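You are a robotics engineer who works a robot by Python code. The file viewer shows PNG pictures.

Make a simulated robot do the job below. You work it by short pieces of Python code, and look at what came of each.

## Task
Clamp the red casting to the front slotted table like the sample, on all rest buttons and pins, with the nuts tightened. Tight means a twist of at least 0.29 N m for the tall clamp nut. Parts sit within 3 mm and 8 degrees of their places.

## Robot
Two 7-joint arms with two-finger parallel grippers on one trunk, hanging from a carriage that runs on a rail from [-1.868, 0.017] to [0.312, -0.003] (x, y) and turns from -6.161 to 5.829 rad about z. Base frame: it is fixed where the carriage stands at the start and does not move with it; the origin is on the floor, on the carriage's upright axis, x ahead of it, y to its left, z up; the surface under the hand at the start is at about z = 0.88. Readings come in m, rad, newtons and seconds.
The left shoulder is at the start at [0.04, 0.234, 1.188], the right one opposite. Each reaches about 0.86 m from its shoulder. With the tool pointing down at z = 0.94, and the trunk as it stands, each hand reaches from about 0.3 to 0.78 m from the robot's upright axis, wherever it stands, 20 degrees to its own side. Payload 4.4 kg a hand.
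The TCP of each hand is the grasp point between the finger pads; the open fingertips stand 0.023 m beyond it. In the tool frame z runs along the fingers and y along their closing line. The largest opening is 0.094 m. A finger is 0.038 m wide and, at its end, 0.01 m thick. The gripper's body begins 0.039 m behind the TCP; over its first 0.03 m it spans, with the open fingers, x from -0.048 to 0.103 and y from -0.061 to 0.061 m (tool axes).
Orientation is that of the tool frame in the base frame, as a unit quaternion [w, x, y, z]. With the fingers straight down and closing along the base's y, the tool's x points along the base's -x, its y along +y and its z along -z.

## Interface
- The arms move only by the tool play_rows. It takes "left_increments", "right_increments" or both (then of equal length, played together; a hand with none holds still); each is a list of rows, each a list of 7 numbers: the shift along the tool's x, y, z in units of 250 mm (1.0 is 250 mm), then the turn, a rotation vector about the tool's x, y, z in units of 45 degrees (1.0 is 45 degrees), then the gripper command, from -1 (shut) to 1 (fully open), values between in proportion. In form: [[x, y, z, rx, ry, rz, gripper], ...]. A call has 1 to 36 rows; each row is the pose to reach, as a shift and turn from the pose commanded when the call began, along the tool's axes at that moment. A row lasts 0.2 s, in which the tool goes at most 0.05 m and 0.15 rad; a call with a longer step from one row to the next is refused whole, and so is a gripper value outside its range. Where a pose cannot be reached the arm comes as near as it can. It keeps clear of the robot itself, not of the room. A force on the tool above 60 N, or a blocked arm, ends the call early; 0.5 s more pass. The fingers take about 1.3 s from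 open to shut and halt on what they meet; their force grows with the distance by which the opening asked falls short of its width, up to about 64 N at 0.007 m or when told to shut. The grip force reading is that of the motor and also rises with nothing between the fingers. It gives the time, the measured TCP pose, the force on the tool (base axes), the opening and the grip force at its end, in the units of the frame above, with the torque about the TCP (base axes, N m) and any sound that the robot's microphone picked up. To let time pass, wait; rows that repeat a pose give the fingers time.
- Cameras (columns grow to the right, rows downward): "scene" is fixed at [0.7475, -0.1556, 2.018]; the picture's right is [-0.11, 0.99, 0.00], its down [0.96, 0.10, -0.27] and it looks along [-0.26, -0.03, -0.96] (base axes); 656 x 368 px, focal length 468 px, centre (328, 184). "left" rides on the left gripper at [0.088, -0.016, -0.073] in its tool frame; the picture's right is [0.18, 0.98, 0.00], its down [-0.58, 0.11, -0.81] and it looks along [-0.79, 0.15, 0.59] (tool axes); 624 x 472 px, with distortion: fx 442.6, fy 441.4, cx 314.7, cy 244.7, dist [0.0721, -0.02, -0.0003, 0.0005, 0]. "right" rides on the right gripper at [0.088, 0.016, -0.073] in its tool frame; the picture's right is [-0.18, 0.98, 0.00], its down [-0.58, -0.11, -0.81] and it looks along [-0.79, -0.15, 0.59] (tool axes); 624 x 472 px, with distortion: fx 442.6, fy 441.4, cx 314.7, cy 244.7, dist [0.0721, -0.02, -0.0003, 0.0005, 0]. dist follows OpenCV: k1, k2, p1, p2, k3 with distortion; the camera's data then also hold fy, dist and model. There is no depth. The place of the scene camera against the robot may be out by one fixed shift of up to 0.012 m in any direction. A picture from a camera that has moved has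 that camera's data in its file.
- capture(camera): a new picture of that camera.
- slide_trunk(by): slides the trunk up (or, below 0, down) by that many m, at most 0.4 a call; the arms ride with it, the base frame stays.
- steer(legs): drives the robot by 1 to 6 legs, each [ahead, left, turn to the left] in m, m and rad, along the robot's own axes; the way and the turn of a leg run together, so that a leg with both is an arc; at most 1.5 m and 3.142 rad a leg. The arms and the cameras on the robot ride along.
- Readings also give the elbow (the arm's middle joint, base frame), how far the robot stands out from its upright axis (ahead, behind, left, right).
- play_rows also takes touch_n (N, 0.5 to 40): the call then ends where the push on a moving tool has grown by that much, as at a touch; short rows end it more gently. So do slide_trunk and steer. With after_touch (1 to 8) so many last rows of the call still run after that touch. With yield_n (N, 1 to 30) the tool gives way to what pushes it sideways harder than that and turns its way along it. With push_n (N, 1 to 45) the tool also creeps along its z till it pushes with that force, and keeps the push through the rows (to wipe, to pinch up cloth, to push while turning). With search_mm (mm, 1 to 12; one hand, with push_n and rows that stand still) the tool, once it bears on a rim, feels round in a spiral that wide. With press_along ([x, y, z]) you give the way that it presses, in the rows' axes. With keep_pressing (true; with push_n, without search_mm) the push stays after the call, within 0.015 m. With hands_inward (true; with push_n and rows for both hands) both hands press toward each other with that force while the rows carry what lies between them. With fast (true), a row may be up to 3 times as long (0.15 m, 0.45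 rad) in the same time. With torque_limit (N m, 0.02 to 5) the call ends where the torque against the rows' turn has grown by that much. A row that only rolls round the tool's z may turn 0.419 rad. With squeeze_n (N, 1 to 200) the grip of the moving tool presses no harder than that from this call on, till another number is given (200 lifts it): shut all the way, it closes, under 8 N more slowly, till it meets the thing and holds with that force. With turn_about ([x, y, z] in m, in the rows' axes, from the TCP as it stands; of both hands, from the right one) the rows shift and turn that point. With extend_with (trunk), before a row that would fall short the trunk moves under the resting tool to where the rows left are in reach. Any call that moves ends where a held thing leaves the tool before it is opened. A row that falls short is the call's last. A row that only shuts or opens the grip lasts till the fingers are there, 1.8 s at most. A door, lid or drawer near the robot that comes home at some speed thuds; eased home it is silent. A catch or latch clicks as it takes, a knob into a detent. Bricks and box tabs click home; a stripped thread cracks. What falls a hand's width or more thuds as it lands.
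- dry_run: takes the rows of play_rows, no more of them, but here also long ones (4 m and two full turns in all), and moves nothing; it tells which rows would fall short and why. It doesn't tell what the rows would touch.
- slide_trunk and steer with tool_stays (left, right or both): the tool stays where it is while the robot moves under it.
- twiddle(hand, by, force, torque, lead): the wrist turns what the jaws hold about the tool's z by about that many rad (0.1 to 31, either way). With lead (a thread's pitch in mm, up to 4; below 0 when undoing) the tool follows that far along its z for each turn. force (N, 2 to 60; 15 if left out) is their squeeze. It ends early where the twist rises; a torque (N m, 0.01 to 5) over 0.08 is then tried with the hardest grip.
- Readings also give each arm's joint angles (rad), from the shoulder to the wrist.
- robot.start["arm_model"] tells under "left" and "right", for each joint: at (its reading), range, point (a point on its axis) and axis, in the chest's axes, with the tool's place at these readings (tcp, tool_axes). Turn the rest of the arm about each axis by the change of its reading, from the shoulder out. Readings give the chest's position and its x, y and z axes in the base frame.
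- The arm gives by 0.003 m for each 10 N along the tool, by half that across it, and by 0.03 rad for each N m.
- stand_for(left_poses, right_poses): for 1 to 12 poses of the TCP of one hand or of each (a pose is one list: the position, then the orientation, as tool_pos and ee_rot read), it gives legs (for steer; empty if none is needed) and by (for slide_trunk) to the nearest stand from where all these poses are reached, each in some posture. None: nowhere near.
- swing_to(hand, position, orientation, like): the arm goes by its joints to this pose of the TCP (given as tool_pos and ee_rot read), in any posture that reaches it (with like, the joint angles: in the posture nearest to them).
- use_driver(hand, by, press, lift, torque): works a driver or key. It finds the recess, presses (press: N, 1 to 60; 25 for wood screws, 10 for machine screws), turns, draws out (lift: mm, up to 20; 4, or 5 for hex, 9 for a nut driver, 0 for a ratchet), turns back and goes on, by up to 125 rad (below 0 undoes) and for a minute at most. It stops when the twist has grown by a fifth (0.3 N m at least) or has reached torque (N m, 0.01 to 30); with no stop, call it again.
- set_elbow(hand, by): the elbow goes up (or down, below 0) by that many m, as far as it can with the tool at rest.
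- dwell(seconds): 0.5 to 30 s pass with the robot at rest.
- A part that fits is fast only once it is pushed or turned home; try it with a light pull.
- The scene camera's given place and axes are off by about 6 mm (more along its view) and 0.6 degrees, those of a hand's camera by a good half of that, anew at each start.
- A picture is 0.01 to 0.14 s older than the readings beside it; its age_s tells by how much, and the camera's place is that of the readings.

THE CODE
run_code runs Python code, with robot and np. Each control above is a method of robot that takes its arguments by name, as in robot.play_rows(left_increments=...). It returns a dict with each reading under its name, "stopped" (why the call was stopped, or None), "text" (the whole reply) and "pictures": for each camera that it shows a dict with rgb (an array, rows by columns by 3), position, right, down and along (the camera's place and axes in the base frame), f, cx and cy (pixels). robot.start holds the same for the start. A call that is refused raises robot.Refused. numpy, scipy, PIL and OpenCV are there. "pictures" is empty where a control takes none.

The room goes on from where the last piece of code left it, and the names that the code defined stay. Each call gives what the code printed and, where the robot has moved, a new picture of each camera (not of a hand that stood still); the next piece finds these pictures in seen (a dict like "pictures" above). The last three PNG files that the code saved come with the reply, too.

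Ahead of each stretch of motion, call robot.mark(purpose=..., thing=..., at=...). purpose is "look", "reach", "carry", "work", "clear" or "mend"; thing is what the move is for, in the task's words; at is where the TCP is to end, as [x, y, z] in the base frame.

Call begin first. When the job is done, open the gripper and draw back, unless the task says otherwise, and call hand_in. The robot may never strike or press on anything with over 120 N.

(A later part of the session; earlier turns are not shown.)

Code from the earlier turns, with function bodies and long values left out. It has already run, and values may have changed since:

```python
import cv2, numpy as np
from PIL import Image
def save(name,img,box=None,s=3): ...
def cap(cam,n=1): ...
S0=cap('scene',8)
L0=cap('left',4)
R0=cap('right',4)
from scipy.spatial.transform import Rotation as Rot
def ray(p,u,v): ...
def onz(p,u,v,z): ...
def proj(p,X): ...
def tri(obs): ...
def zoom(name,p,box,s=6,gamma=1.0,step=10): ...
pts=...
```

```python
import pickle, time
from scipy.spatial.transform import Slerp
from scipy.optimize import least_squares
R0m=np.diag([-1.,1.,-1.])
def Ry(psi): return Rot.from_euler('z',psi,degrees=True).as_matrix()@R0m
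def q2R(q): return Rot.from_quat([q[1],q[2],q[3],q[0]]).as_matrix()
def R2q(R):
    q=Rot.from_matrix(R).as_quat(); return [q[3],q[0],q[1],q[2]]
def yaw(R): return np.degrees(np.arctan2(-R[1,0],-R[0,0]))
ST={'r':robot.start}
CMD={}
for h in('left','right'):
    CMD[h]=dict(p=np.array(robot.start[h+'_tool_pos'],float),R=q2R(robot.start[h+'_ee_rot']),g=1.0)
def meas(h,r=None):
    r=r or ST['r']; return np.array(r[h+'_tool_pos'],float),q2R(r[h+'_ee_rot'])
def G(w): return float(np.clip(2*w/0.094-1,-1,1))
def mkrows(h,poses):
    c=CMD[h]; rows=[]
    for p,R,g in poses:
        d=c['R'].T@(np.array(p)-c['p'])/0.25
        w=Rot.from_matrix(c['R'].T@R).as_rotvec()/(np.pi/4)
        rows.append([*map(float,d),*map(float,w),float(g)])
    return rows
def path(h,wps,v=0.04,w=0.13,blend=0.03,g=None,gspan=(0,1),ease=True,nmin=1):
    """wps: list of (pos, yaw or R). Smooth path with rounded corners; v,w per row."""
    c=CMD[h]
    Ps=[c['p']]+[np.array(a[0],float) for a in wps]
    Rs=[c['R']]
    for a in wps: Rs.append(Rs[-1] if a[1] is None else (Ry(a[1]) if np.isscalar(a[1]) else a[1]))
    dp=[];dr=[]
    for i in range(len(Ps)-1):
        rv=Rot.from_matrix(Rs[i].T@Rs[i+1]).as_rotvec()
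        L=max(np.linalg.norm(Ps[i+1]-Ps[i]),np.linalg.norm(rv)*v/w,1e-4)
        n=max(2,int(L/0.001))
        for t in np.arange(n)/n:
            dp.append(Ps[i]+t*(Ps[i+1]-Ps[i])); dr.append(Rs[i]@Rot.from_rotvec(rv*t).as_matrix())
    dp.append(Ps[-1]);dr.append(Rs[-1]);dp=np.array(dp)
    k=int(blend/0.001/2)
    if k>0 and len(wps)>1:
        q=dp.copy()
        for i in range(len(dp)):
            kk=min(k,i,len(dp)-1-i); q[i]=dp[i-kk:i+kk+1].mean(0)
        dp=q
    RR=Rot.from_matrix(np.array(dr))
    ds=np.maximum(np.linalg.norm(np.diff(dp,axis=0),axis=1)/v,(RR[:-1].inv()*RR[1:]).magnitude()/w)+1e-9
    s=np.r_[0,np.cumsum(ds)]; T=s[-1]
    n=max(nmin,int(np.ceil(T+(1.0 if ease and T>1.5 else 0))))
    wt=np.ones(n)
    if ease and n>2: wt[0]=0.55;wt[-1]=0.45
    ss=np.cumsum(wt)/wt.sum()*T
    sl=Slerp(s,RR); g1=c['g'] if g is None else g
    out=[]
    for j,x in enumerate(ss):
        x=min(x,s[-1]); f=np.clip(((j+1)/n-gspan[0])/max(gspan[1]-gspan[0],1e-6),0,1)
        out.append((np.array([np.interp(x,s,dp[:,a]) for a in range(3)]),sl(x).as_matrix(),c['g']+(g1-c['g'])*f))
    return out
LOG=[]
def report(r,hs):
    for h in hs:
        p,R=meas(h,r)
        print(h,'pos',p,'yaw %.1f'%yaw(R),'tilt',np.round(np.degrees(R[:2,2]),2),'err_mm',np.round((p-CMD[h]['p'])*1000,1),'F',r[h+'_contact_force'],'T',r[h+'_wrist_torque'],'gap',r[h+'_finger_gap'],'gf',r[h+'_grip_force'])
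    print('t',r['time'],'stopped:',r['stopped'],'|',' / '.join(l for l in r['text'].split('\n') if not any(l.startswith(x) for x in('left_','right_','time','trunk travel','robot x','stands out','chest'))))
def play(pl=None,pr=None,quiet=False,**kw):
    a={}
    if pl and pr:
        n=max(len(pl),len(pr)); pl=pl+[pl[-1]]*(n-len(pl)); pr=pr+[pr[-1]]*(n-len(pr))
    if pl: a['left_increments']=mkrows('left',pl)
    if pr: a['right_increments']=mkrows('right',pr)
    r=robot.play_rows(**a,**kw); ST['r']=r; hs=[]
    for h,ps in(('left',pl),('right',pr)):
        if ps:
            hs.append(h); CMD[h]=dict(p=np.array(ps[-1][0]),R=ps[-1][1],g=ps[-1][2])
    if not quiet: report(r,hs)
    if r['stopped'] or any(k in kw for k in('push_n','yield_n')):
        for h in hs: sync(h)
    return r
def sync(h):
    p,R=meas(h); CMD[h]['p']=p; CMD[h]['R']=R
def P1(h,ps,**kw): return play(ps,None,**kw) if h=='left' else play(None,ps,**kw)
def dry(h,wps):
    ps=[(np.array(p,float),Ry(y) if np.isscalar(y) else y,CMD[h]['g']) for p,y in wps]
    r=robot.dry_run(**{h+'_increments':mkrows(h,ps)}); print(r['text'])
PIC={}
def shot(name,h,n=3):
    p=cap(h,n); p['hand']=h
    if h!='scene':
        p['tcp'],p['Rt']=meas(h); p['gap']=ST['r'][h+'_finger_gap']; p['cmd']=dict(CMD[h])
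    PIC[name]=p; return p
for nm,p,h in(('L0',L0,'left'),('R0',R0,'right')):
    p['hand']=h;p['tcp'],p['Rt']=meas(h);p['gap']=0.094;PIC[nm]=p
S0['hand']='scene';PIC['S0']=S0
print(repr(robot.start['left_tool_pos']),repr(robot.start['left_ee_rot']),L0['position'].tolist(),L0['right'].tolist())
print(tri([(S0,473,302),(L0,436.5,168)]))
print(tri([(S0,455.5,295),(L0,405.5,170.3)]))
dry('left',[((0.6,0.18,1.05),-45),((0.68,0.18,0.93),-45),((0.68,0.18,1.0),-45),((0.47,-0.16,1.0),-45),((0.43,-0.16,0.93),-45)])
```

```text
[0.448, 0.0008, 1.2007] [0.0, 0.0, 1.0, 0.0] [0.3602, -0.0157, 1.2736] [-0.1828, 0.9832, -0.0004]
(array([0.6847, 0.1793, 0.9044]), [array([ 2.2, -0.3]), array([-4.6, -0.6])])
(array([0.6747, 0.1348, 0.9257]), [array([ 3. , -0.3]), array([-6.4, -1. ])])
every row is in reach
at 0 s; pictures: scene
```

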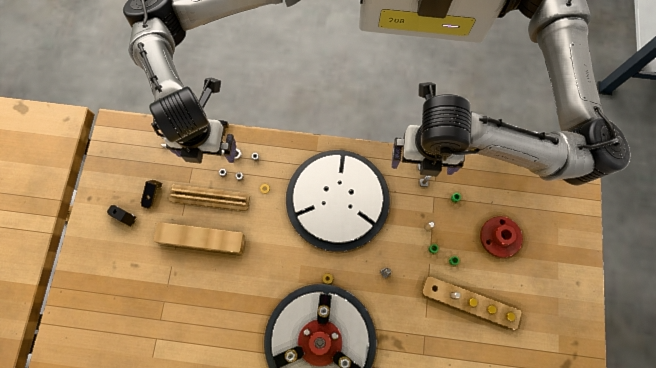

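```python
robot.mark(purpose='reach',thing='first rest button',at=[0.684,0.178,0.925])
r=play(path('left',[((0.615,0.165,1.04),-22)]))
L1=shot('L1','left'); S1=shot('S1','scene',6)
zoom('a.png',L1,(0,0,624,300),2.5,step=20)
zoom('b.png',S1,(380,140,480,240),8)
```

```text
left pos [0.614  0.1637 1.0399] yaw -22.1 tilt [-0.11  0.02] err_mm [-1.  -1.3 -0.1] F [0.3, -0.7, -0.2] T [0.03, -0.01, 0.0] gap 0.0942 gf 0.1
t 2.3 stopped: None | left joints allow a turn about the tool's z of: [3.491, -2.443]
at 2 s; pictures: scene, left, a.png, b.png
```

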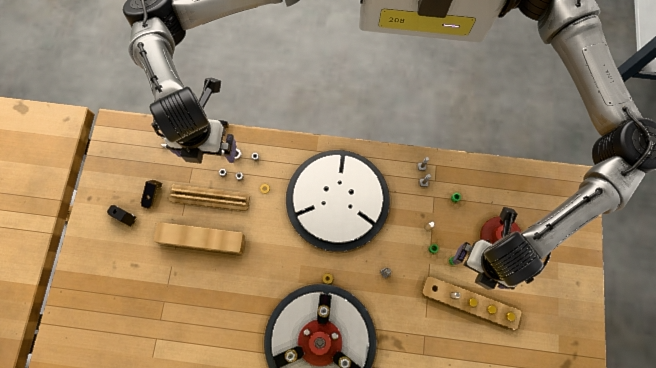

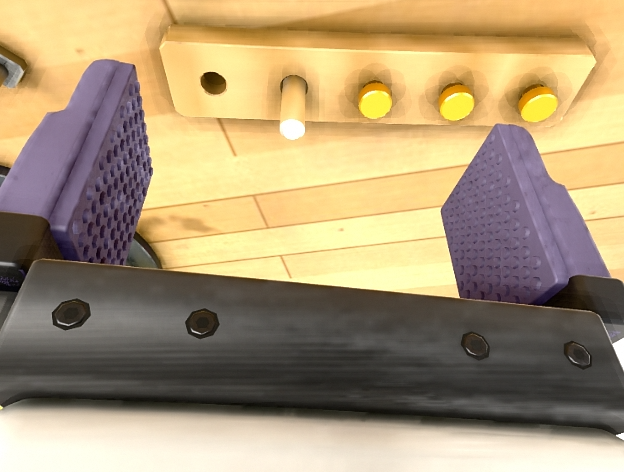

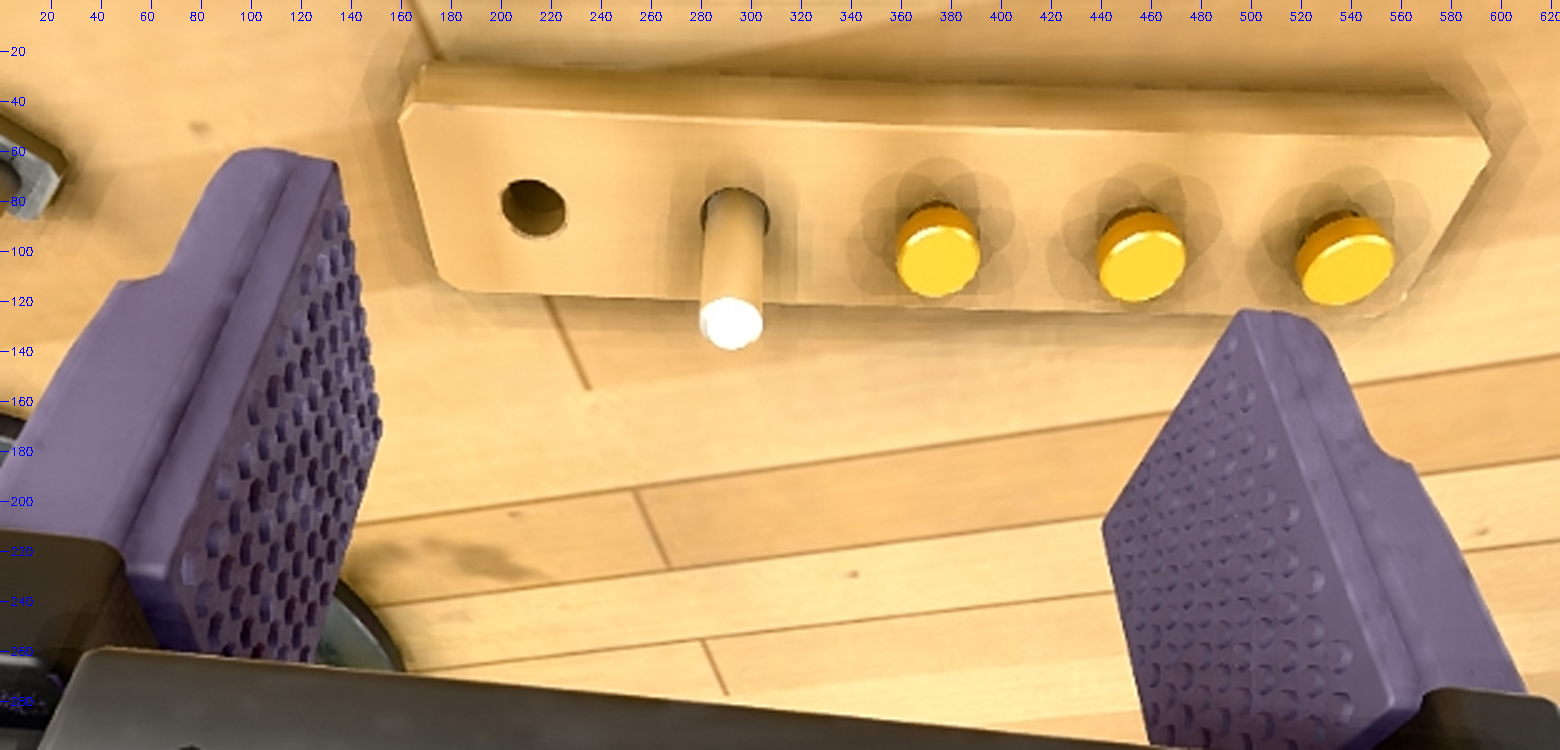

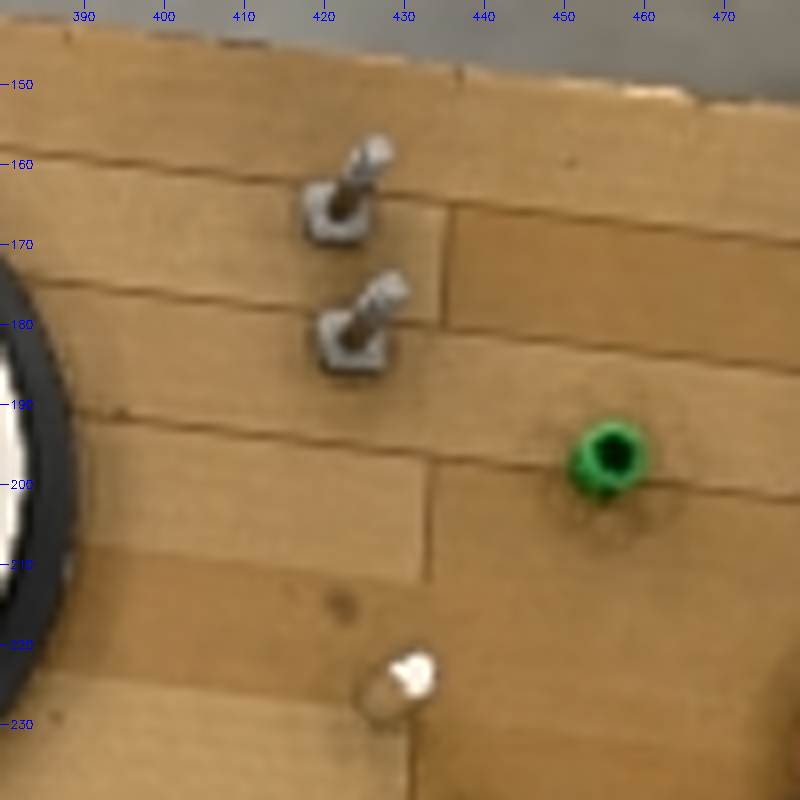

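```python
print('hole',tri([(L0,366.3,133.8),(L1,213,83)]))
print('pin top',tri([(L0,405.5,170.3),(L1,292,128.8)]))
print('b1 top',tri([(L0,436.5,168),(L1,375,103.5)]))
print('jointA',tri([(L0,829/2.5,477/2.5),(L1,635/2.5,490/2.5)]))
print('jointB',tri([(L0,816/2.5,524/2.5),(L1,669/2.5,567/2.5)]))
print('jointC',tri([(L0,850/2.5,416/2.5),(L1,589/2.5,388/2.5)]))
print('spot',tri([(L0,913/2.5,556/2.5),(L1,853/2.5,574/2.5)]))
print('spot2',tri([(L0,762/2.5,241/2.5),(L1,199/2.5,127/2.5)]))
# nominal mount
def mount(p):
    Rc=np.stack([p['right'],p['down'],p['along']],1)
    return p['Rt'].T@(np.array(p['position'])-p['tcp']),p['Rt'].T@Rc
for p in(L0,L1,R0): print(*mount(p),sep='\n')
def toolcam(p):
    t,R=mount(p); q=dict(p); q['position']=t;q['right'],q['down'],q['along']=R.T; return q
TL=toolcam(L0)
for sy in(-1,1):
    for sx in(-1,1): print(sx,sy,proj(TL,[sx*0.019,sy*0.047,0.023]))
zoom('a.png',L1,(70,45,190,200),7)
zoom('b.png',L1,(425,110,560,260),7)
```

```text
hole (array([0.6627, 0.0972, 0.8906]), [array([-0.1,  0.1]), array([-0. , -0.3])])
pin top (array([0.6735, 0.1412, 0.9275]), [array([-0. ,  0.1]), array([-0. , -0.2])])
b1 top (array([0.6846, 0.1849, 0.9042]), [array([ 0.1, -0.2]), array([-0. ,  0.4])])
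jointA (array([0.7738, 0.0835, 0.8739]), [array([ 0. , -0.2]), array([0. , 0.4])])
jointB (array([0.8099, 0.084 , 0.8762]), [array([-0. ,  0.2]), array([-0.1, -0.2])])
jointC (array([0.7296, 0.0843, 0.8743]), [array([-0. ,  0.1]), array([-0., -0.])])
spot (array([0.8293, 0.1446, 0.8741]), [array([-0. ,  0.1]), array([-0., -0.])])
spot2 (array([0.6401, 0.0257, 0.8741]), [array([-0.,  0.]), array([-0., -0.])])
[ 0.0878 -0.0165 -0.0729]
[[ 0.1828 -0.5817 -0.7926]
 [ 0.9832  0.1085  0.1471]
 [ 0.0004 -0.8061  0.5917]]
[ 0.0861 -0.0141 -0.0728]
[[ 0.1819 -0.5818 -0.7927]
 [ 0.9833  0.1077  0.1465]
 [ 0.0002 -0.8062  0.5916]]
[ 0.0873  0.0158 -0.0716]
[[-0.1819 -0.5819 -0.7927]
 [ 0.9833 -0.1072 -0.1469]
 [ 0.0005 -0.8062  0.5917]]
-1 -1 [153.1962 184.4748]
1 -1 [135.0146  73.5415]
-1 1 [441.6157 220.2623]
1 1 [500.8406 131.6174]
at 2 s; pictures: a.png, b.png
```

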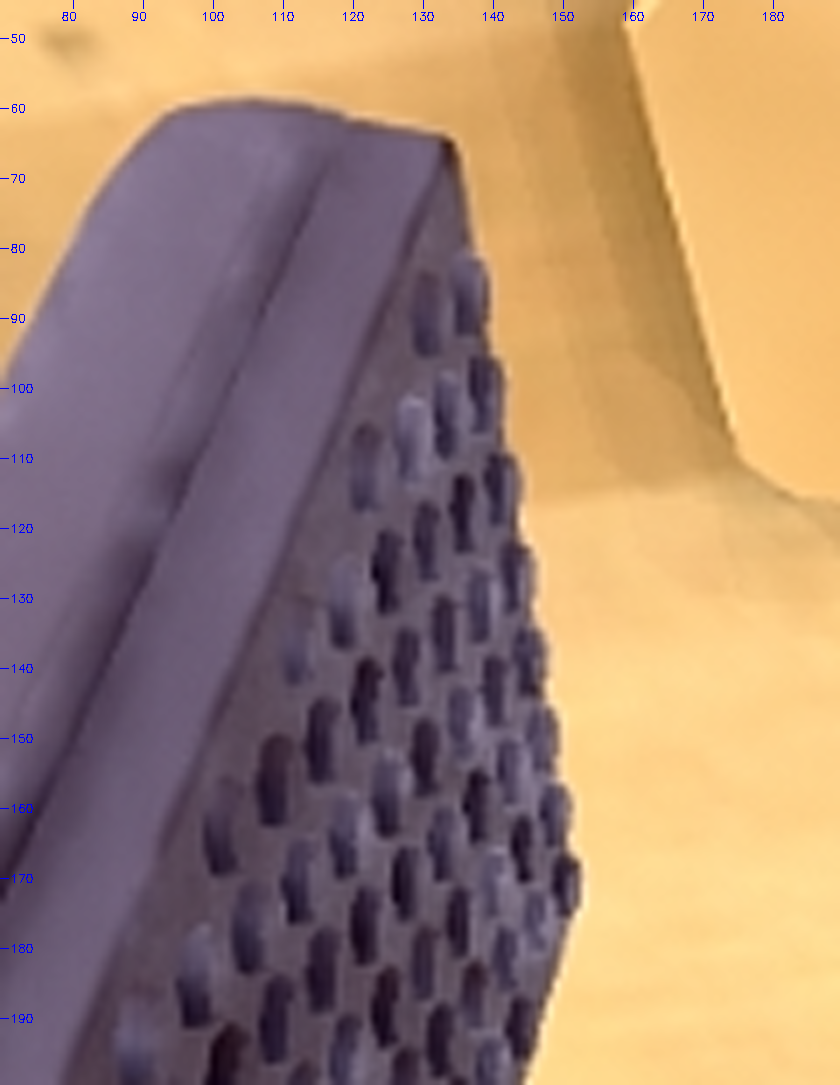

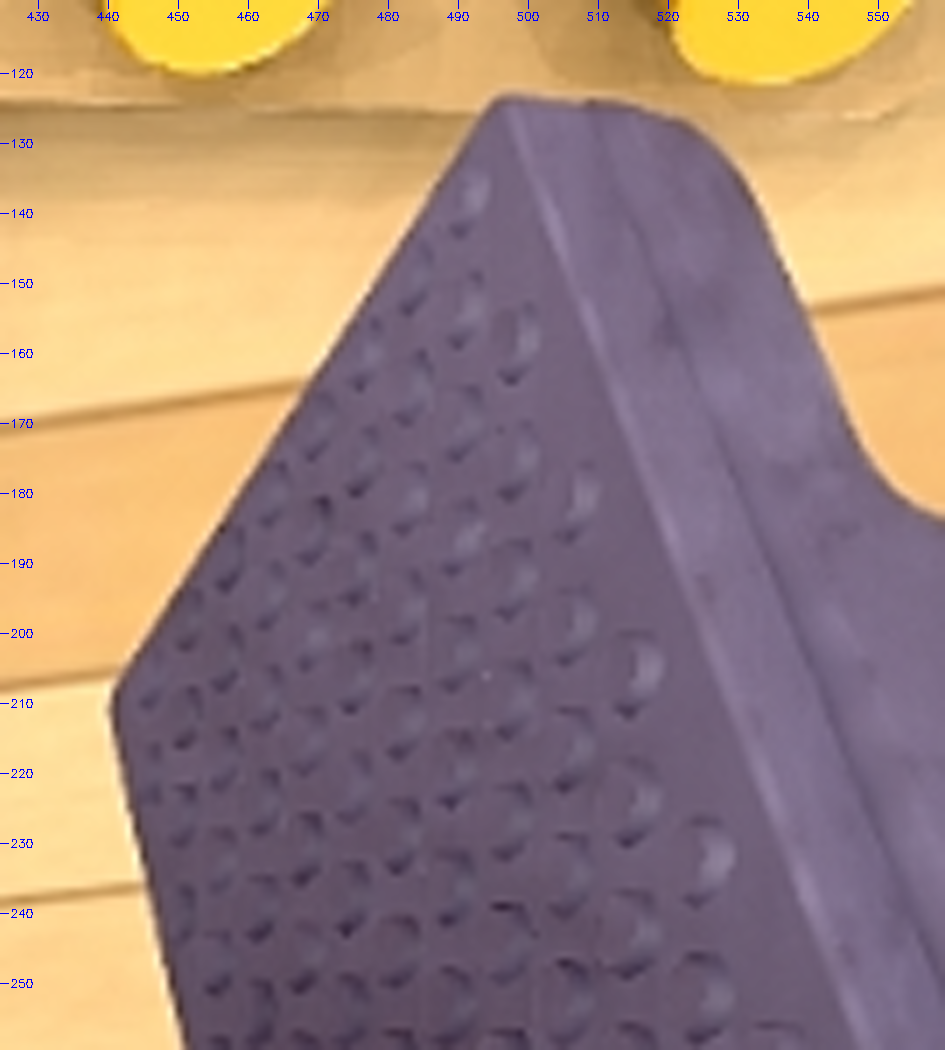

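```python
for i in range(3):
    r=robot.capture(camera='left')
    print(r.keys()); print(r['text']); p=r['pictures']['left']; print(p['position'],p['right'],p['along'])
print(ST['r']['text']); p=ST['r']['pictures']['left']; print(p['position'],p['right'],p['along'])
```

```text
dict_keys(['stopped', 'text', 'taken', 'pictures'])
taken
[0.5291 0.1831 1.1129] [ 0.2022  0.9793 -0.0002] [ 0.7883 -0.1629 -0.5932]
dict_keys(['stopped', 'text', 'taken', 'pictures'])
taken
[0.5291 0.1831 1.1129] [ 0.2022  0.9793 -0.0002] [ 0.7883 -0.1629 -0.5932]
dict_keys(['stopped', 'text', 'taken', 'pictures'])
taken
[0.5291 0.1831 1.1129] [ 0.2022  0.9793 -0.0002] [ 0.7883 -0.1629 -0.5932]
time: 2.3
left_tool_pos: [0.614, 0.1637, 1.0399]
left_ee_rot: [-0.001, 0.192, 0.981, 0.0]
left_contact_force: [0.3, -0.7, -0.2]
left_wrist_torque: [0.03, -0.01, 0.0]
left_finger_gap: 0.0942
left_grip_force: 0.1
left_joint angles: [1.545, 0.513, -1.487, 1.382, 1.536, -1.635, 0.478]
left_elbow: [0.3794, 0.3918, 1.1825]
right_tool_pos: [0.4559, -0.4281, 1.148]
right_ee_rot: [0.0, 0.0, 1.0, -0.001]
right_contact_force: [-0.5, -0.2, -0.6]
right_wrist_torque: [0.02, 0.04, -0.01]
right_finger_gap: 0.0941
right_grip_force: 0.2
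right_joint angles: [1.337, 1.201, -0.925, 1.843, 1.602, -2.005, 0.621]
right_elbow: [0.1985, -0.5738, 1.1736]
left joints allow a turn about the tool's z of: [3.491, -2.443]
trunk travel left (down, up): [-0.325, 0.445]
robot x, y, heading: [0.0005, -0.0002, 0.007]
stands out: [0.67, 0.094, 0.465, 0.652]
chest position: [-0.0006, 0.0004, 1.19]
chest axes: [[1.0, 0.0, 0.0], [0.0, 1.0, 0.0], [0.0, 0.0, 1.0]]
Traceback (most recent call last):
  File "code8", line 5, in <module>
    print(ST['r']['text']); p=ST['r']['pictures']['left']; print(p['position'],p['right'],p['along'])
                              ~~~~~~~~~~~~~~~~~~~^^^^^^^^
KeyError: 'left'
at 2 s; pictures: none, as the robot has not moved
```

```python
r=robot.dwell(seconds=0.5); ST['r']=r; print(r['text'])
p=cap('left',3); print(p['position'],p['right'],p['along'])
d=cv2.phaseCorrelate(cv2.cvtColor(p['rgbf'],cv2.COLOR_RGB2GRAY)[0:200,160:430],cv2.cvtColor(L1['rgbf'],cv2.COLOR_RGB2GRAY)[0:200,160:430]); print(d)
p['tcp'],p['Rt']=meas('left'); print(mount(p))
```

```text
time: 2.8
left_tool_pos: [0.6138, 0.1636, 1.0398]
left_ee_rot: [0.0, 0.192, 0.981, 0.0]
left_contact_force: [-0.5, 0.6, -0.6]
left_mean force: [-0.37, 0.13, 0.02]
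left_wrist_torque: [-0.01, 0.01, -0.01]
left_finger_gap: 0.0942
left_grip_force: 0.0
left_joint angles: [1.545, 0.515, -1.487, 1.384, 1.534, -1.635, 0.48]
left_elbow: [0.3804, 0.3927, 1.1831]
right_tool_pos: [0.4559, -0.4282, 1.1481]
right_ee_rot: [0.0, 0.0, 1.0, -0.001]
right_contact_force: [-0.2, -0.6, -0.1]
right_mean force: [-0.07, -0.13, -0.28]
right_wrist_torque: [0.01, 0.01, 0.02]
right_finger_gap: 0.0941
right_grip_force: 0.0
right_joint angles: [1.337, 1.201, -0.925, 1.841, 1.602, -2.005, 0.621]
right_elbow: [0.1985, -0.5738, 1.1736]
trunk travel left (down, up): [-0.325, 0.445]
robot x, y, heading: [0.0005, -0.0002, 0.007]
stands out: [0.67, 0.094, 0.465, 0.652]
chest position: [-0.0006, 0.0004, 1.19]
chest axes: [[1.0, 0.0, 0.0], [0.0, 1.0, 0.0], [0.0, 0.0, 1.0]]
[0.5288 0.1829 1.1127] [0.2009 0.9796 0.0006] [ 0.7894 -0.1615 -0.5922]
((0.15206702162680585, 0.08685281783351684), 0.9794695958031548)
(array([ 0.086 , -0.0142, -0.0729]), array([[ 0.1832, -0.5823, -0.792 ],
       [ 0.9831,  0.108 ,  0.148 ],
       [-0.0006, -0.8057,  0.5922]]))
at 3 s; pictures: scene
```

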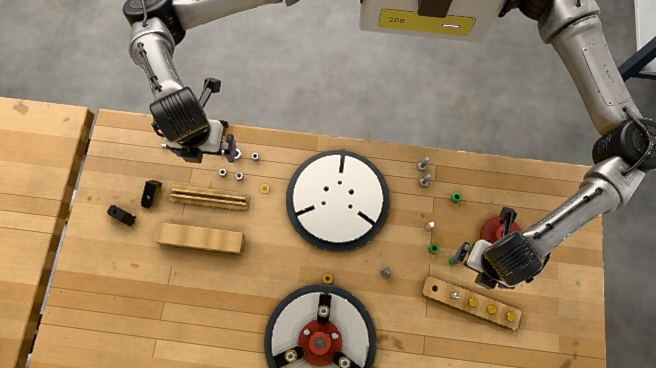

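```python
r=play(path('left',[((0.680,0.186,0.985),-48),((0.6835,0.185,0.958),-52)],g=G(0.034)))
L2=shot('L2','left')
print(mount(L2)[0])
zoom('a.png',L2,(140,0,500,300),4,step=20)
```

```text
left pos [0.6856 0.1839 0.9571] yaw -51.8 tilt [ 0.05 -0.15] err_mm [ 2.1 -1.1 -0.9] F [-0.8, 0.3, 0.3] T [-0.01, -0.04, 0.0] gap 0.0338 gf 0.1
t 4.6 stopped: None | left joints allow a turn about the tool's z of: [2.618, -3.316]
[ 0.0874 -0.0161 -0.073 ]
at 5 s; pictures: scene, left, a.png
```

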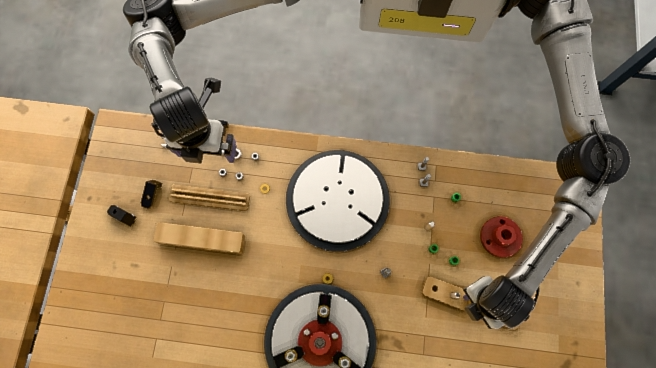

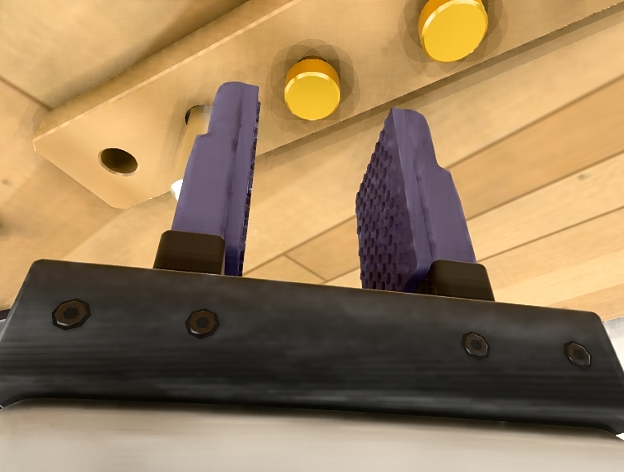

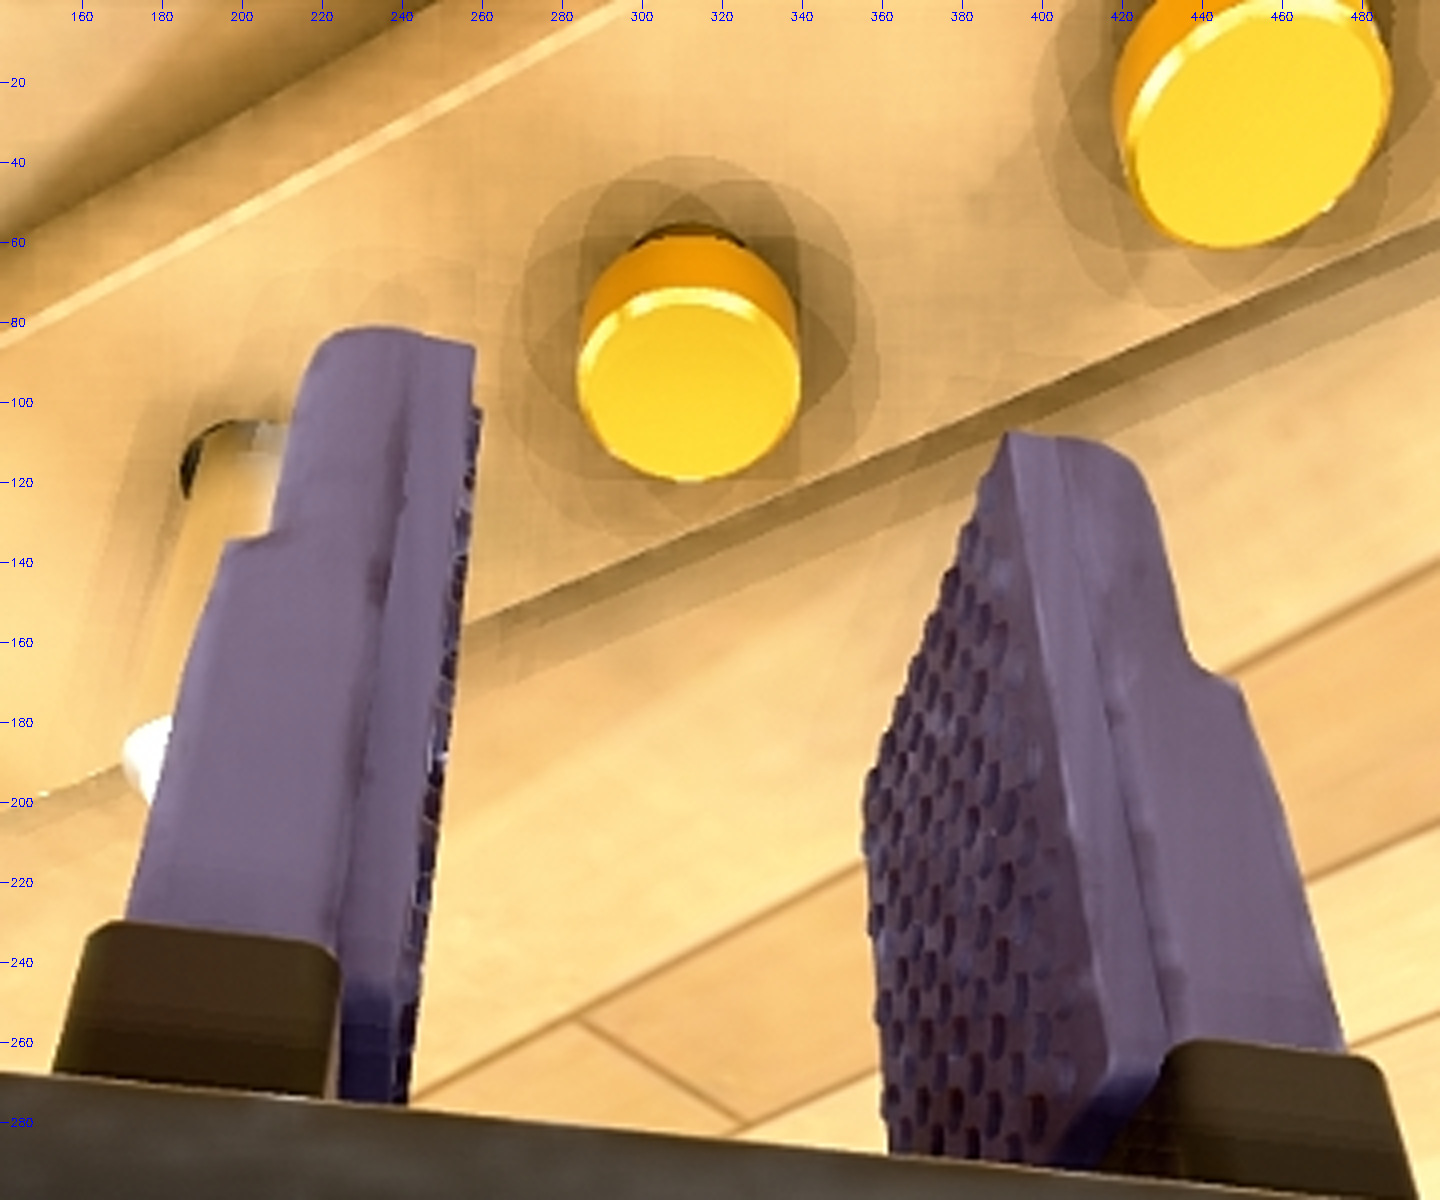

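```python
def nomR(s):
    al=np.array([-0.7926,0.1471*s,0.5917]); rt=np.array([0.1825*s,0.9832,0.0]); al/=np.linalg.norm(al); rt-=al*(rt@al); rt/=np.linalg.norm(rt)
    return np.stack([rt,np.cross(al,rt),al],1)
NOM={'left':(np.array([0.088,-0.016,-0.073]),nomR(1)),'right':(np.array([0.088,0.016,-0.073]),nomR(-1))}
CAL={'left':np.zeros(6),'right':np.zeros(6),'scene':np.zeros(6)}
def prior_pose(p):
    t,Rm=NOM[p['hand']]; Rc=np.stack([p['right'],p['down'],p['along']],1)
    Rt=Rot.from_matrix(Rc@Rm.T); pt=np.array(p['position'])-Rt.as_matrix()@t
    R=Rot.concatenate([Rt,Rot.from_matrix(p['Rt'])]).mean(weights=[2,1]).as_matrix()
    return (pt+p['tcp'])/2,R
def intr(p): return {k:p[k] for k in('f','fy','cx','cy','dist','rgb','rgbf') if k in p}
def tcam(p,cal=None):
    h=p['hand']; cal=CAL[h] if cal is None else cal; t,Rm=NOM[h]
    q=intr(p); q['position']=t+cal[:3]; q['right'],q['down'],q['along']=(Rot.from_rotvec(cal[3:]).as_matrix()@Rm).T; return q
def tpose(p,d=None):
    if 'pp' not in p: p['pp']=prior_pose(p)
    d=p.get('d',np.zeros(6)) if d is None else d
    return p['pp'][0]+d[:3],Rot.from_rotvec(d[3:]).as_matrix()@p['pp'][1]
def wcam(p,cal=None,d=None):
    h=p['hand']; cal=CAL[h] if cal is None else cal
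    if h=='scene':
        q=intr(p); q['position']=np.array(p['position'])+cal[:3]; R=Rot.from_rotvec(cal[3:]).as_matrix()
        for k in('right','down','along'): q[k]=R@np.array(p[k])
        return q
    q=tcam(p,cal); t,R=tpose(p,d); q['position']=t+R@q['position']
    for k in('right','down','along'): q[k]=R@q[k]
    return q
OBS=[]   # (picture, point, u, v, sigma)
FOBS=[]  # (picture, sx, sy, top, u, v, sigma)
PLANE={} # point -> plane name
PT={};PZ={}
def ob(n,*a,s=0.5,plane=None):
    global OBS
    for pic,u,v in a:
        OBS=[o for o in OBS if not(o[0]==pic and o[1]==n)]; OBS.append((pic,n,u,v,s))
    if plane: PLANE[n]=plane
ZPR={}
def BA(verbose=True):
    pics=sorted({o[0] for o in OBS if PIC[o[0]]['hand']!='scene'}); names=sorted({o[1] for o in OBS}); pls=sorted({PLANE[n] for n in names if n in PLANE})
    for n in names:
        if n not in PT:
            os_=[(wcam(PIC[o[0]]),o[2],o[3]) for o in OBS if o[1]==n]
            PT[n]=onz(*os_[-1],PZ.get(PLANE.get(n),0.89)) if (len(os_)<2 or n in PLANE) else tri(os_)[0]
    x0=np.r_[CAL['left'],CAL['right'],CAL['scene'],0.0003,-0.023,[PZ.get(k,0.88) for k in pls],np.ravel([PIC[k].get('d',np.zeros(6)) for k in pics]),np.ravel([PT[n] for n in names])]
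    i1=20+len(pls);i2=i1+6*len(pics)
    byp={}
    for o in OBS: byp.setdefault(o[0],[]).append(o)
    idx={k:([names.index(o[1]) for o in v],np.array([o[2:4] for o in v]),np.array([o[4] for o in v])[:,None]) for k,v in byp.items()}
    def f(x,det=False):
        cal={'left':x[:6],'right':x[6:12],'scene':x[12:18]}; D=x[i1:i2].reshape(-1,6); X=x[i2:].reshape(-1,3); res=[];dd={}
        for h in('left','right'): res+=[cal[h][:3]/0.0025,cal[h][3:]/0.005]
        res+=[cal['scene'][:3]/0.009,cal['scene'][3:]/0.008,[(x[18]-0.0003)/0.0004,(x[19]+0.023)/0.005]]
        res.append((D/np.array([.0007]*3+[.0012]*3)).ravel())
        res.append([(X[i,2]-x[20+pls.index(PLANE[n])])/0.0001 if n in PLANE else (X[i,2]-0.9)/0.3 for i,n in enumerate(names)])
        res.append([(x[20+i]-ZPR[k][0])/ZPR[k][1] for i,k in enumerate(pls) if k in ZPR])
        for k,(ii,uv,sg) in idx.items():
            p=PIC[k]; e=np.atleast_2d(proj(wcam(p,cal[p['hand']],D[pics.index(k)] if k in pics else None),X[ii]))-uv; res.append((e/sg).ravel()); dd[k]=e
        fe=[]
        for k,sx,sy,top,u,v,sg in FOBS:
            p=PIC[k]; e=proj(tcam(p,cal[p['hand']]),[sx*0.019,sy*(p['gap']/2+x[18]),x[19] if top else 0.023])-(u,v); res.append(e/sg); fe.append(e)
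        return (dd,fe) if det else np.concatenate([np.ravel(a) for a in res])
    s=least_squares(f,x0,x_scale=0.001,loss='soft_l1',f_scale=2.0,max_nfev=25); x=s.x
    CAL.update({'left':x[:6],'right':x[6:12],'scene':x[12:18]})
    for i,k in enumerate(pls): PZ[k]=x[20+i]
    for i,k in enumerate(pics): PIC[k]['d']=x[i1+6*i:i1+6*i+6]
    for i,n in enumerate(names): PT[n]=x[i2+3*i:i2+3*i+3]
    sd=np.sqrt(np.diag(np.linalg.inv(s.jac.T@s.jac)))
    if verbose:
        for j,h in enumerate(CAL): print(h,np.round(CAL[h]*1000,1),'sd',np.round(sd[6*j:6*j+6]*1000,1))
        print('pad',x[18:20],{k:round(v,4) for k,v in PZ.items()})
        dd,fe=f(x,True)
        for k in dd:
            w=np.abs(dd[k]).max(1)
            print(k,'rms %.2f'%np.sqrt((dd[k]**2).mean()),'d',np.round(PIC[k].get('d',np.zeros(6))*1000,1),[(o[1],np.round(e,1).tolist()) for o,e,m in zip(byp[k],dd[k],w) if m>1.2])
        print('finger res',np.round(fe,1).tolist())
FOBS+=[('L1',1,-1,0,134.8,63.8,1),('L1',1,1,0,496,122.8,1),('L1',-1,1,0,439.7,209,1),('L1',-1,-1,0,151,177,2),('L2',1,-1,0,258.2,86,1),('L2',1,1,0,391,107.3,1),('L2',-1,1,0,356,196,2.5)]
PZ['table']=0.874
ob('rh',('L0',366.3,133.8),('L1',213,83),('L2',118.5,160.5),('S1',434.5,288.3))
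ob('pinB',('L0',405.5,170.3),('L1',292,128.8),('S1',455.5,295))
ob('b1',('L0',436.5,168),('L1',375,104),('L2',311.7,96.5),('S1',473,302))
ob('b2',('L1',456,104.8),('L2',453.5,30.5),('S1',492,309.3),s=0.8)
ob('b3',('L1',538,106),('S1',510.6,316.5),s=0.8)
ob('jA',('L0',829/2.5-.3,477/2.5-.3),('L1',635/2.5-.3,490/2.5-.3),('L2',283.5,254),plane='table')
ob('jB',('L0',816/2.5-.3,524/2.5-.3),('L1',669/2.5-.3,567/2.5-.3),('L2',324,281),plane='table')
ob('jC',('L0',850/2.5-.3,416/2.5-.3),('L1',589/2.5-.3,388/2.5-.3),plane='table')
ob('sp1',('L0',913/2.5-.3,556/2.5-.3),('L1',853/2.5-.3,574/2.5-.3),plane='table')
ob('sp2',('L0',762/2.5-.3,241/2.5-.3),('L1',199/2.5-.3,127/2.5-.3),plane='table')
BA()
for k in('rh','pinB','b1','b2','b3'): print(k,PT[k])
t,R=tpose(L2); print('tcp',t,'b1 in tool',R.T@(PT['b1']-t))
```

```text
left [ 0.9  0.1 -4.9  0.2 -0.8  1.2] sd [0.5 0.4 0.7 2.8 2.8 2.4]
right [ 0. -0. -0.  0.  0.  0.] sd [2.5 2.5 2.5 5.  5.  5. ]
scene [-1.8  6.9  2.7  3.6  1.2 -1. ] sd [6.5 6.9 7.7 5.9 5.8 7.1]
pad [ 0.0008 -0.023 ] {'table': np.float64(0.8801)}
L0 rms 0.32 d [-0.1 -0.  -0.2 -0.   0.1  0. ] []
L1 rms 0.10 d [ 0.5 -0.1  0.5 -0.1 -0.2 -0.3] []
L2 rms 0.26 d [-0.4  0.1 -0.4  0.1  0.3  0.3] []
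S1 rms 0.42 d [0. 0. 0. 0. 0. 0.] []
finger res [[-0.4, 0.4], [0.2, -0.4], [-0.3, 1.7], [1.6, -2.5], [0.6, -0.4], [-0.1, -0.5], [-1.2, 4.3]]
rh [0.6612 0.0969 0.8967]
pinB [0.6727 0.1405 0.9325]
b1 [0.6835 0.1844 0.9098]
b2 [0.6954 0.2283 0.9076]
b3 [0.7061 0.2722 0.9073]
tcp [0.6853 0.1838 0.9567] b1 in tool [ 0.0017 -0.0009  0.0469]
at 5 s; pictures: none, as the robot has not moved
```

```python
def circ(c,r,n=72,R=np.eye(3)):
    a=np.linspace(0,2*np.pi,n+1); return np.array(c)+ (np.c_[r*np.cos(a),r*np.sin(a),0*a])@R.T
def over(name,cam,lines,box,s=6,gamma=1.0,step=10):
    im=zoom(None,cam,box,s,gamma,step); x0,y0=max(int(box[0]),0),max(int(box[1]),0)
    cols=[(255,0,0),(0,0,255),(0,200,0),(255,0,255),(0,200,200)]
    for i,L in enumerate(lines):
        uv=(np.atleast_2d(proj(cam,L))-(x0,y0)+.5)*s-.5
        if len(uv)==1: cv2.drawMarker(im,tuple(int(round(a)) for a in uv[0]),cols[i%5],cv2.MARKER_CROSS,14,1)
        else: cv2.polylines(im,[np.round(uv*16).astype(np.int32)],False,cols[i%5],1,cv2.LINE_AA,4)
    if name: Image.fromarray(im).save(name)
    return im
def rect(name,cam,c,z,half=0.03,res=0.0001,gamma=1.0,grid=0.01,lines=()):
    """top view: right=+y, down=+x"""
    n=int(2*half/res); a=(np.arange(n)-n/2+.5)*res; Y,X=np.meshgrid(c[1]+a,c[0]+a)
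    uv=proj(cam,np.c_[X.ravel(),Y.ravel(),np.full(X.size,z)]).reshape(n,n,2).astype(np.float32)
    im=cv2.remap(cam['rgb'],uv[...,0],uv[...,1],cv2.INTER_CUBIC)
    if gamma!=1: im=(255*(im/255.)**gamma).astype(np.uint8)
    im=np.ascontiguousarray(im)
    for x in np.arange(np.ceil((c[0]-half)/grid),np.floor((c[0]+half)/grid)+1)*grid:
        V=int((x-c[0])/res+n/2); cv2.putText(im,'%d'%round(x*1000),(10,V+4),0,0.38,(0,0,255),1); cv2.line(im,(0,V),(8,V),(0,0,255),1)
        for y in np.arange(np.ceil((c[1]-half)/grid),np.floor((c[1]+half)/grid)+1)*grid:
            U=int((y-c[1])/res+n/2); cv2.drawMarker(im,(U,V),(0,120,255),cv2.MARKER_CROSS,5,1)
    for y in np.arange(np.ceil((c[1]-half)/grid),np.floor((c[1]+half)/grid)+1)*grid:
        U=int((y-c[1])/res+n/2); cv2.putText(im,'%d'%round(y*1000),(U-12,20),0,0.38,(0,0,255),1); cv2.line(im,(U,0),(U,8),(0,0,255),1)
    for L in lines:
        L=np.array(L); uv=np.c_[(L[:,1]-c[1])/res+n/2-.5,(L[:,0]-c[0])/res+n/2-.5]; cv2.polylines(im,[np.round(uv*16).astype(np.int32)],False,(255,0,0),1,cv2.LINE_AA,4)
    if name: Image.fromarray(im).save(name)
    return im
from scipy.ndimage import map_coordinates
def fitcirc(cam,c,r,dr=0.0015,arcs=None,fixr=False,chan=None,sign=0,it=3,n=90,R=np.eye(3),ret=False):
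    """edge fit of a circle in the plane through c (axes R); arcs: list of (deg0,deg1)"""
    c=np.array(c,float); img=cam['rgbf'] if chan is None else (cam['rgbf']@np.array(chan,float))[...,None]
    a=np.linspace(0,2*np.pi,n,endpoint=False) if arcs is None else np.concatenate([np.radians(np.linspace(p,q,max(4,int(n*(q-p)/360)))) for p,q in arcs])
    U=np.c_[np.cos(a),np.sin(a),0*a]
    for k in range(it):
        rs=np.linspace(r-dr,r+dr,41); X=c+(U[:,None,:]*rs[None,:,None]).reshape(-1,3)@R.T; uv=proj(cam,X)
        v=np.stack([map_coordinates(img[...,j],[uv[:,1],uv[:,0]],order=3,mode='nearest',prefilter=True) for j in range(img.shape[2])],-1).reshape(len(a),41,-1)
        g=np.gradient(v,axis=1); g=np.linalg.norm(g,axis=2) if sign==0 else sign*g.sum(2)
        j=np.clip(g.argmax(1),1,39); ii=np.arange(len(a)); y0,y1,y2=g[ii,j-1],g[ii,j],g[ii,j+1]
        re=rs[j]+np.clip(0.5*(y0-y2)/(y0-2*y1+y2-1e-9),-1,1)*(rs[1]-rs[0]); E=U[:,:2]*re[:,None]
        s=least_squares(lambda q:np.linalg.norm(E-q[:2],axis=1)-(r if fixr else q[2]),[0,0,r],loss='cauchy',f_scale=0.00015,x_scale=0.001)
        c=c+R@np.r_[s.x[:2],0]; r=r if fixr else s.x[2]; dr=max(dr*0.6,0.0007)
    return c,r,np.median(np.abs(s.fun))
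def stack(name,ims,ax=1):
    m=max(i.shape[1-ax] for i in ims)
    ims=[np.pad(i,((0,m-i.shape[0]),(0,4),(0,0))) if ax==1 else np.pad(i,((0,4),(0,m-i.shape[1]),(0,0))) for i in ims]
    Image.fromarray(np.concatenate(ims,ax)).save(name)
W=lambda n: wcam(PIC[n])
b=PT['b1']
stack('a.png',[over(None,W('L2'),[circ(b,0.008),circ(b-[0,0,.001],0.009),circ(b-[0,0,.009],0.009),circ([b[0],b[1],PT['rh'][2]],0.006)],(270,45,350,130),9),over(None,W('L1'),[circ(b,0.008),circ(b-[0,0,.001],0.009),circ(b-[0,0,.009],0.009),circ([b[0],b[1],PT['rh'][2]],0.006)],(350,72,400,125),14)])
for n in('L0','L1','L2'): print(n,fitcirc(W(n),PT['rh'],0.0075,sign=1))
```

```text
L0 (array([0.6613, 0.0968, 0.8967]), np.float64(0.007263544365517592), np.float64(0.00011293009975239581))
L1 (array([0.6611, 0.0968, 0.8967]), np.float64(0.007063875048397829), np.float64(6.344966336833437e-05))
L2 (array([0.6613, 0.0969, 0.8967]), np.float64(0.007051700716103452), np.float64(5.9038993624214563e-05))
at 5 s; pictures: a.png
```

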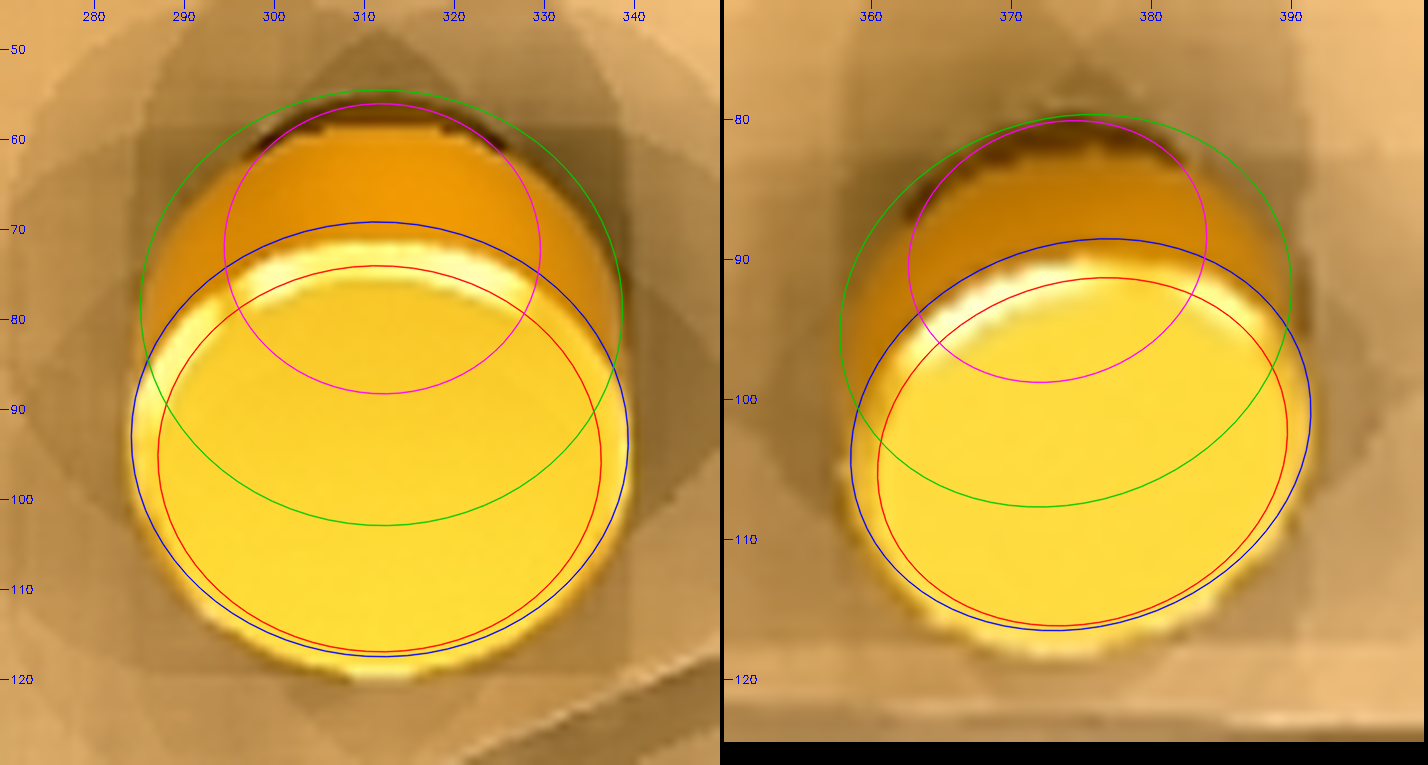

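```python
def off(h,pic):
    """command minus true position at that picture"""
    p=PIC[pic]; return p['cmd']['p']-tpose(p)[0]
def hold(h,g,n=1): return [(CMD[h]['p'],CMD[h]['R'],g)]*n
tgt=np.array([0.6839,0.1838,0.9262])+off('left','L2')
ps=path('left',[(tgt,None)],v=0.015,g=G(0.028))
ps+=[(ps[-1][0],ps[-1][1],-1)]
r=play(ps,squeeze_n=40)
L3=shot('L3','left')
zoom('a.png',L3,(220,60,440,260),5,step=20)
```

```text
left pos [0.6831 0.1826 0.9261] yaw -52.0 tilt [-0.25 -0.26] err_mm [ 1.  -2.4 -1.4] F [-0.9, 0.5, 0.8] T [0.0, -0.03, -0.02] gap 0.0165 gf 37.7
t 6.5 stopped: None | left joints allow a turn about the tool's z of: [2.618, -3.316]
at 7 s; pictures: scene, left, a.png
```

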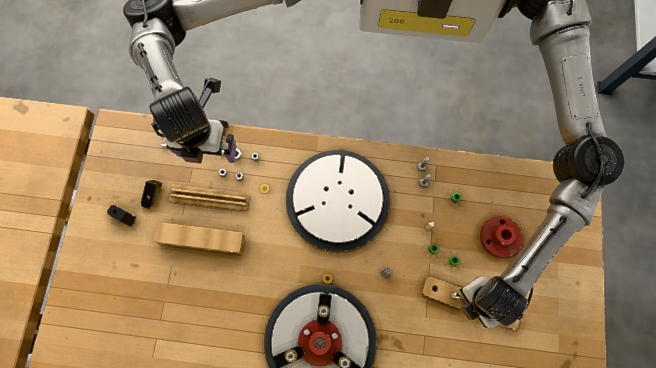

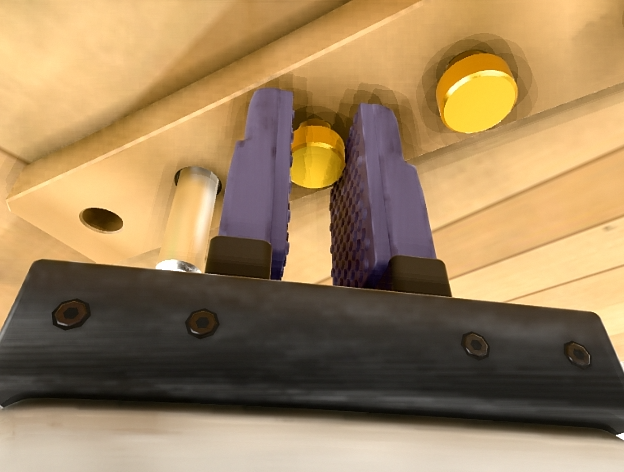

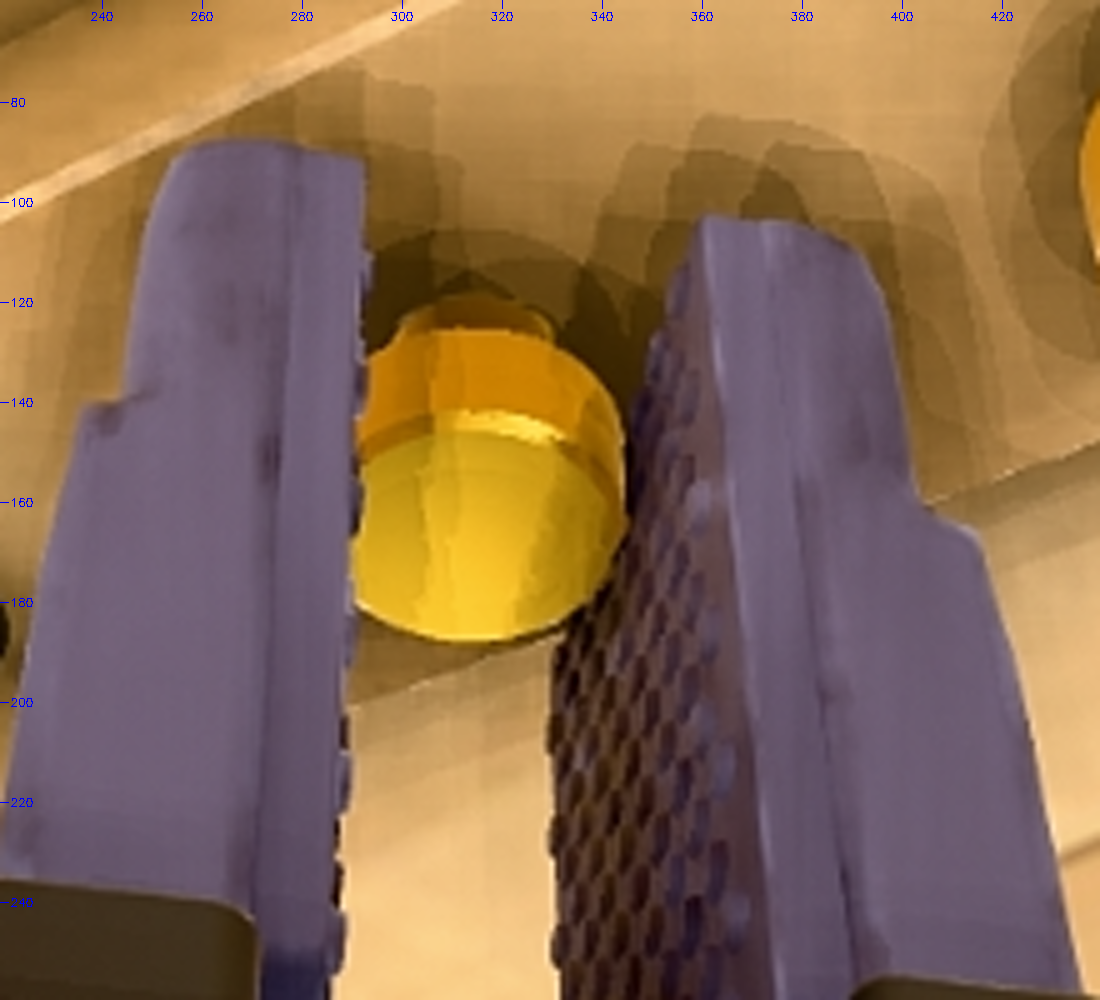

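```python
robot.mark(purpose='carry',thing='first rest button',at=[0.494,-0.123,0.93])
c=CMD['left']['p'].copy()
ps=path('left',[(c+[0,0,0.035],None)],v=0.02,ease=False)
sv=dict(CMD['left']); CMD['left']=dict(p=ps[-1][0],R=ps[-1][1],g=-1)
ps+=path('left',[(c+[0,0,0.07],None),((0.50,-0.075,1.005),-52)],ease=True)
CMD['left']=sv
r=play(ps)
L4=shot('L4','left')
zoom('a.png',L4,(0,0,400,280),4,step=20)
```

```text
left pos [ 0.501  -0.0757  1.0059] yaw -52.0 tilt [-0.05 -0.1 ] err_mm [ 1.  -0.7  0.9] F [0.2, 0.5, -0.3] T [0.01, 0.01, -0.03] gap 0.0165 gf 36.9
t 9.3 stopped: None | left joints allow a turn about the tool's z of: [3.491, -2.443]
at 9 s; pictures: scene, left, a.png
```

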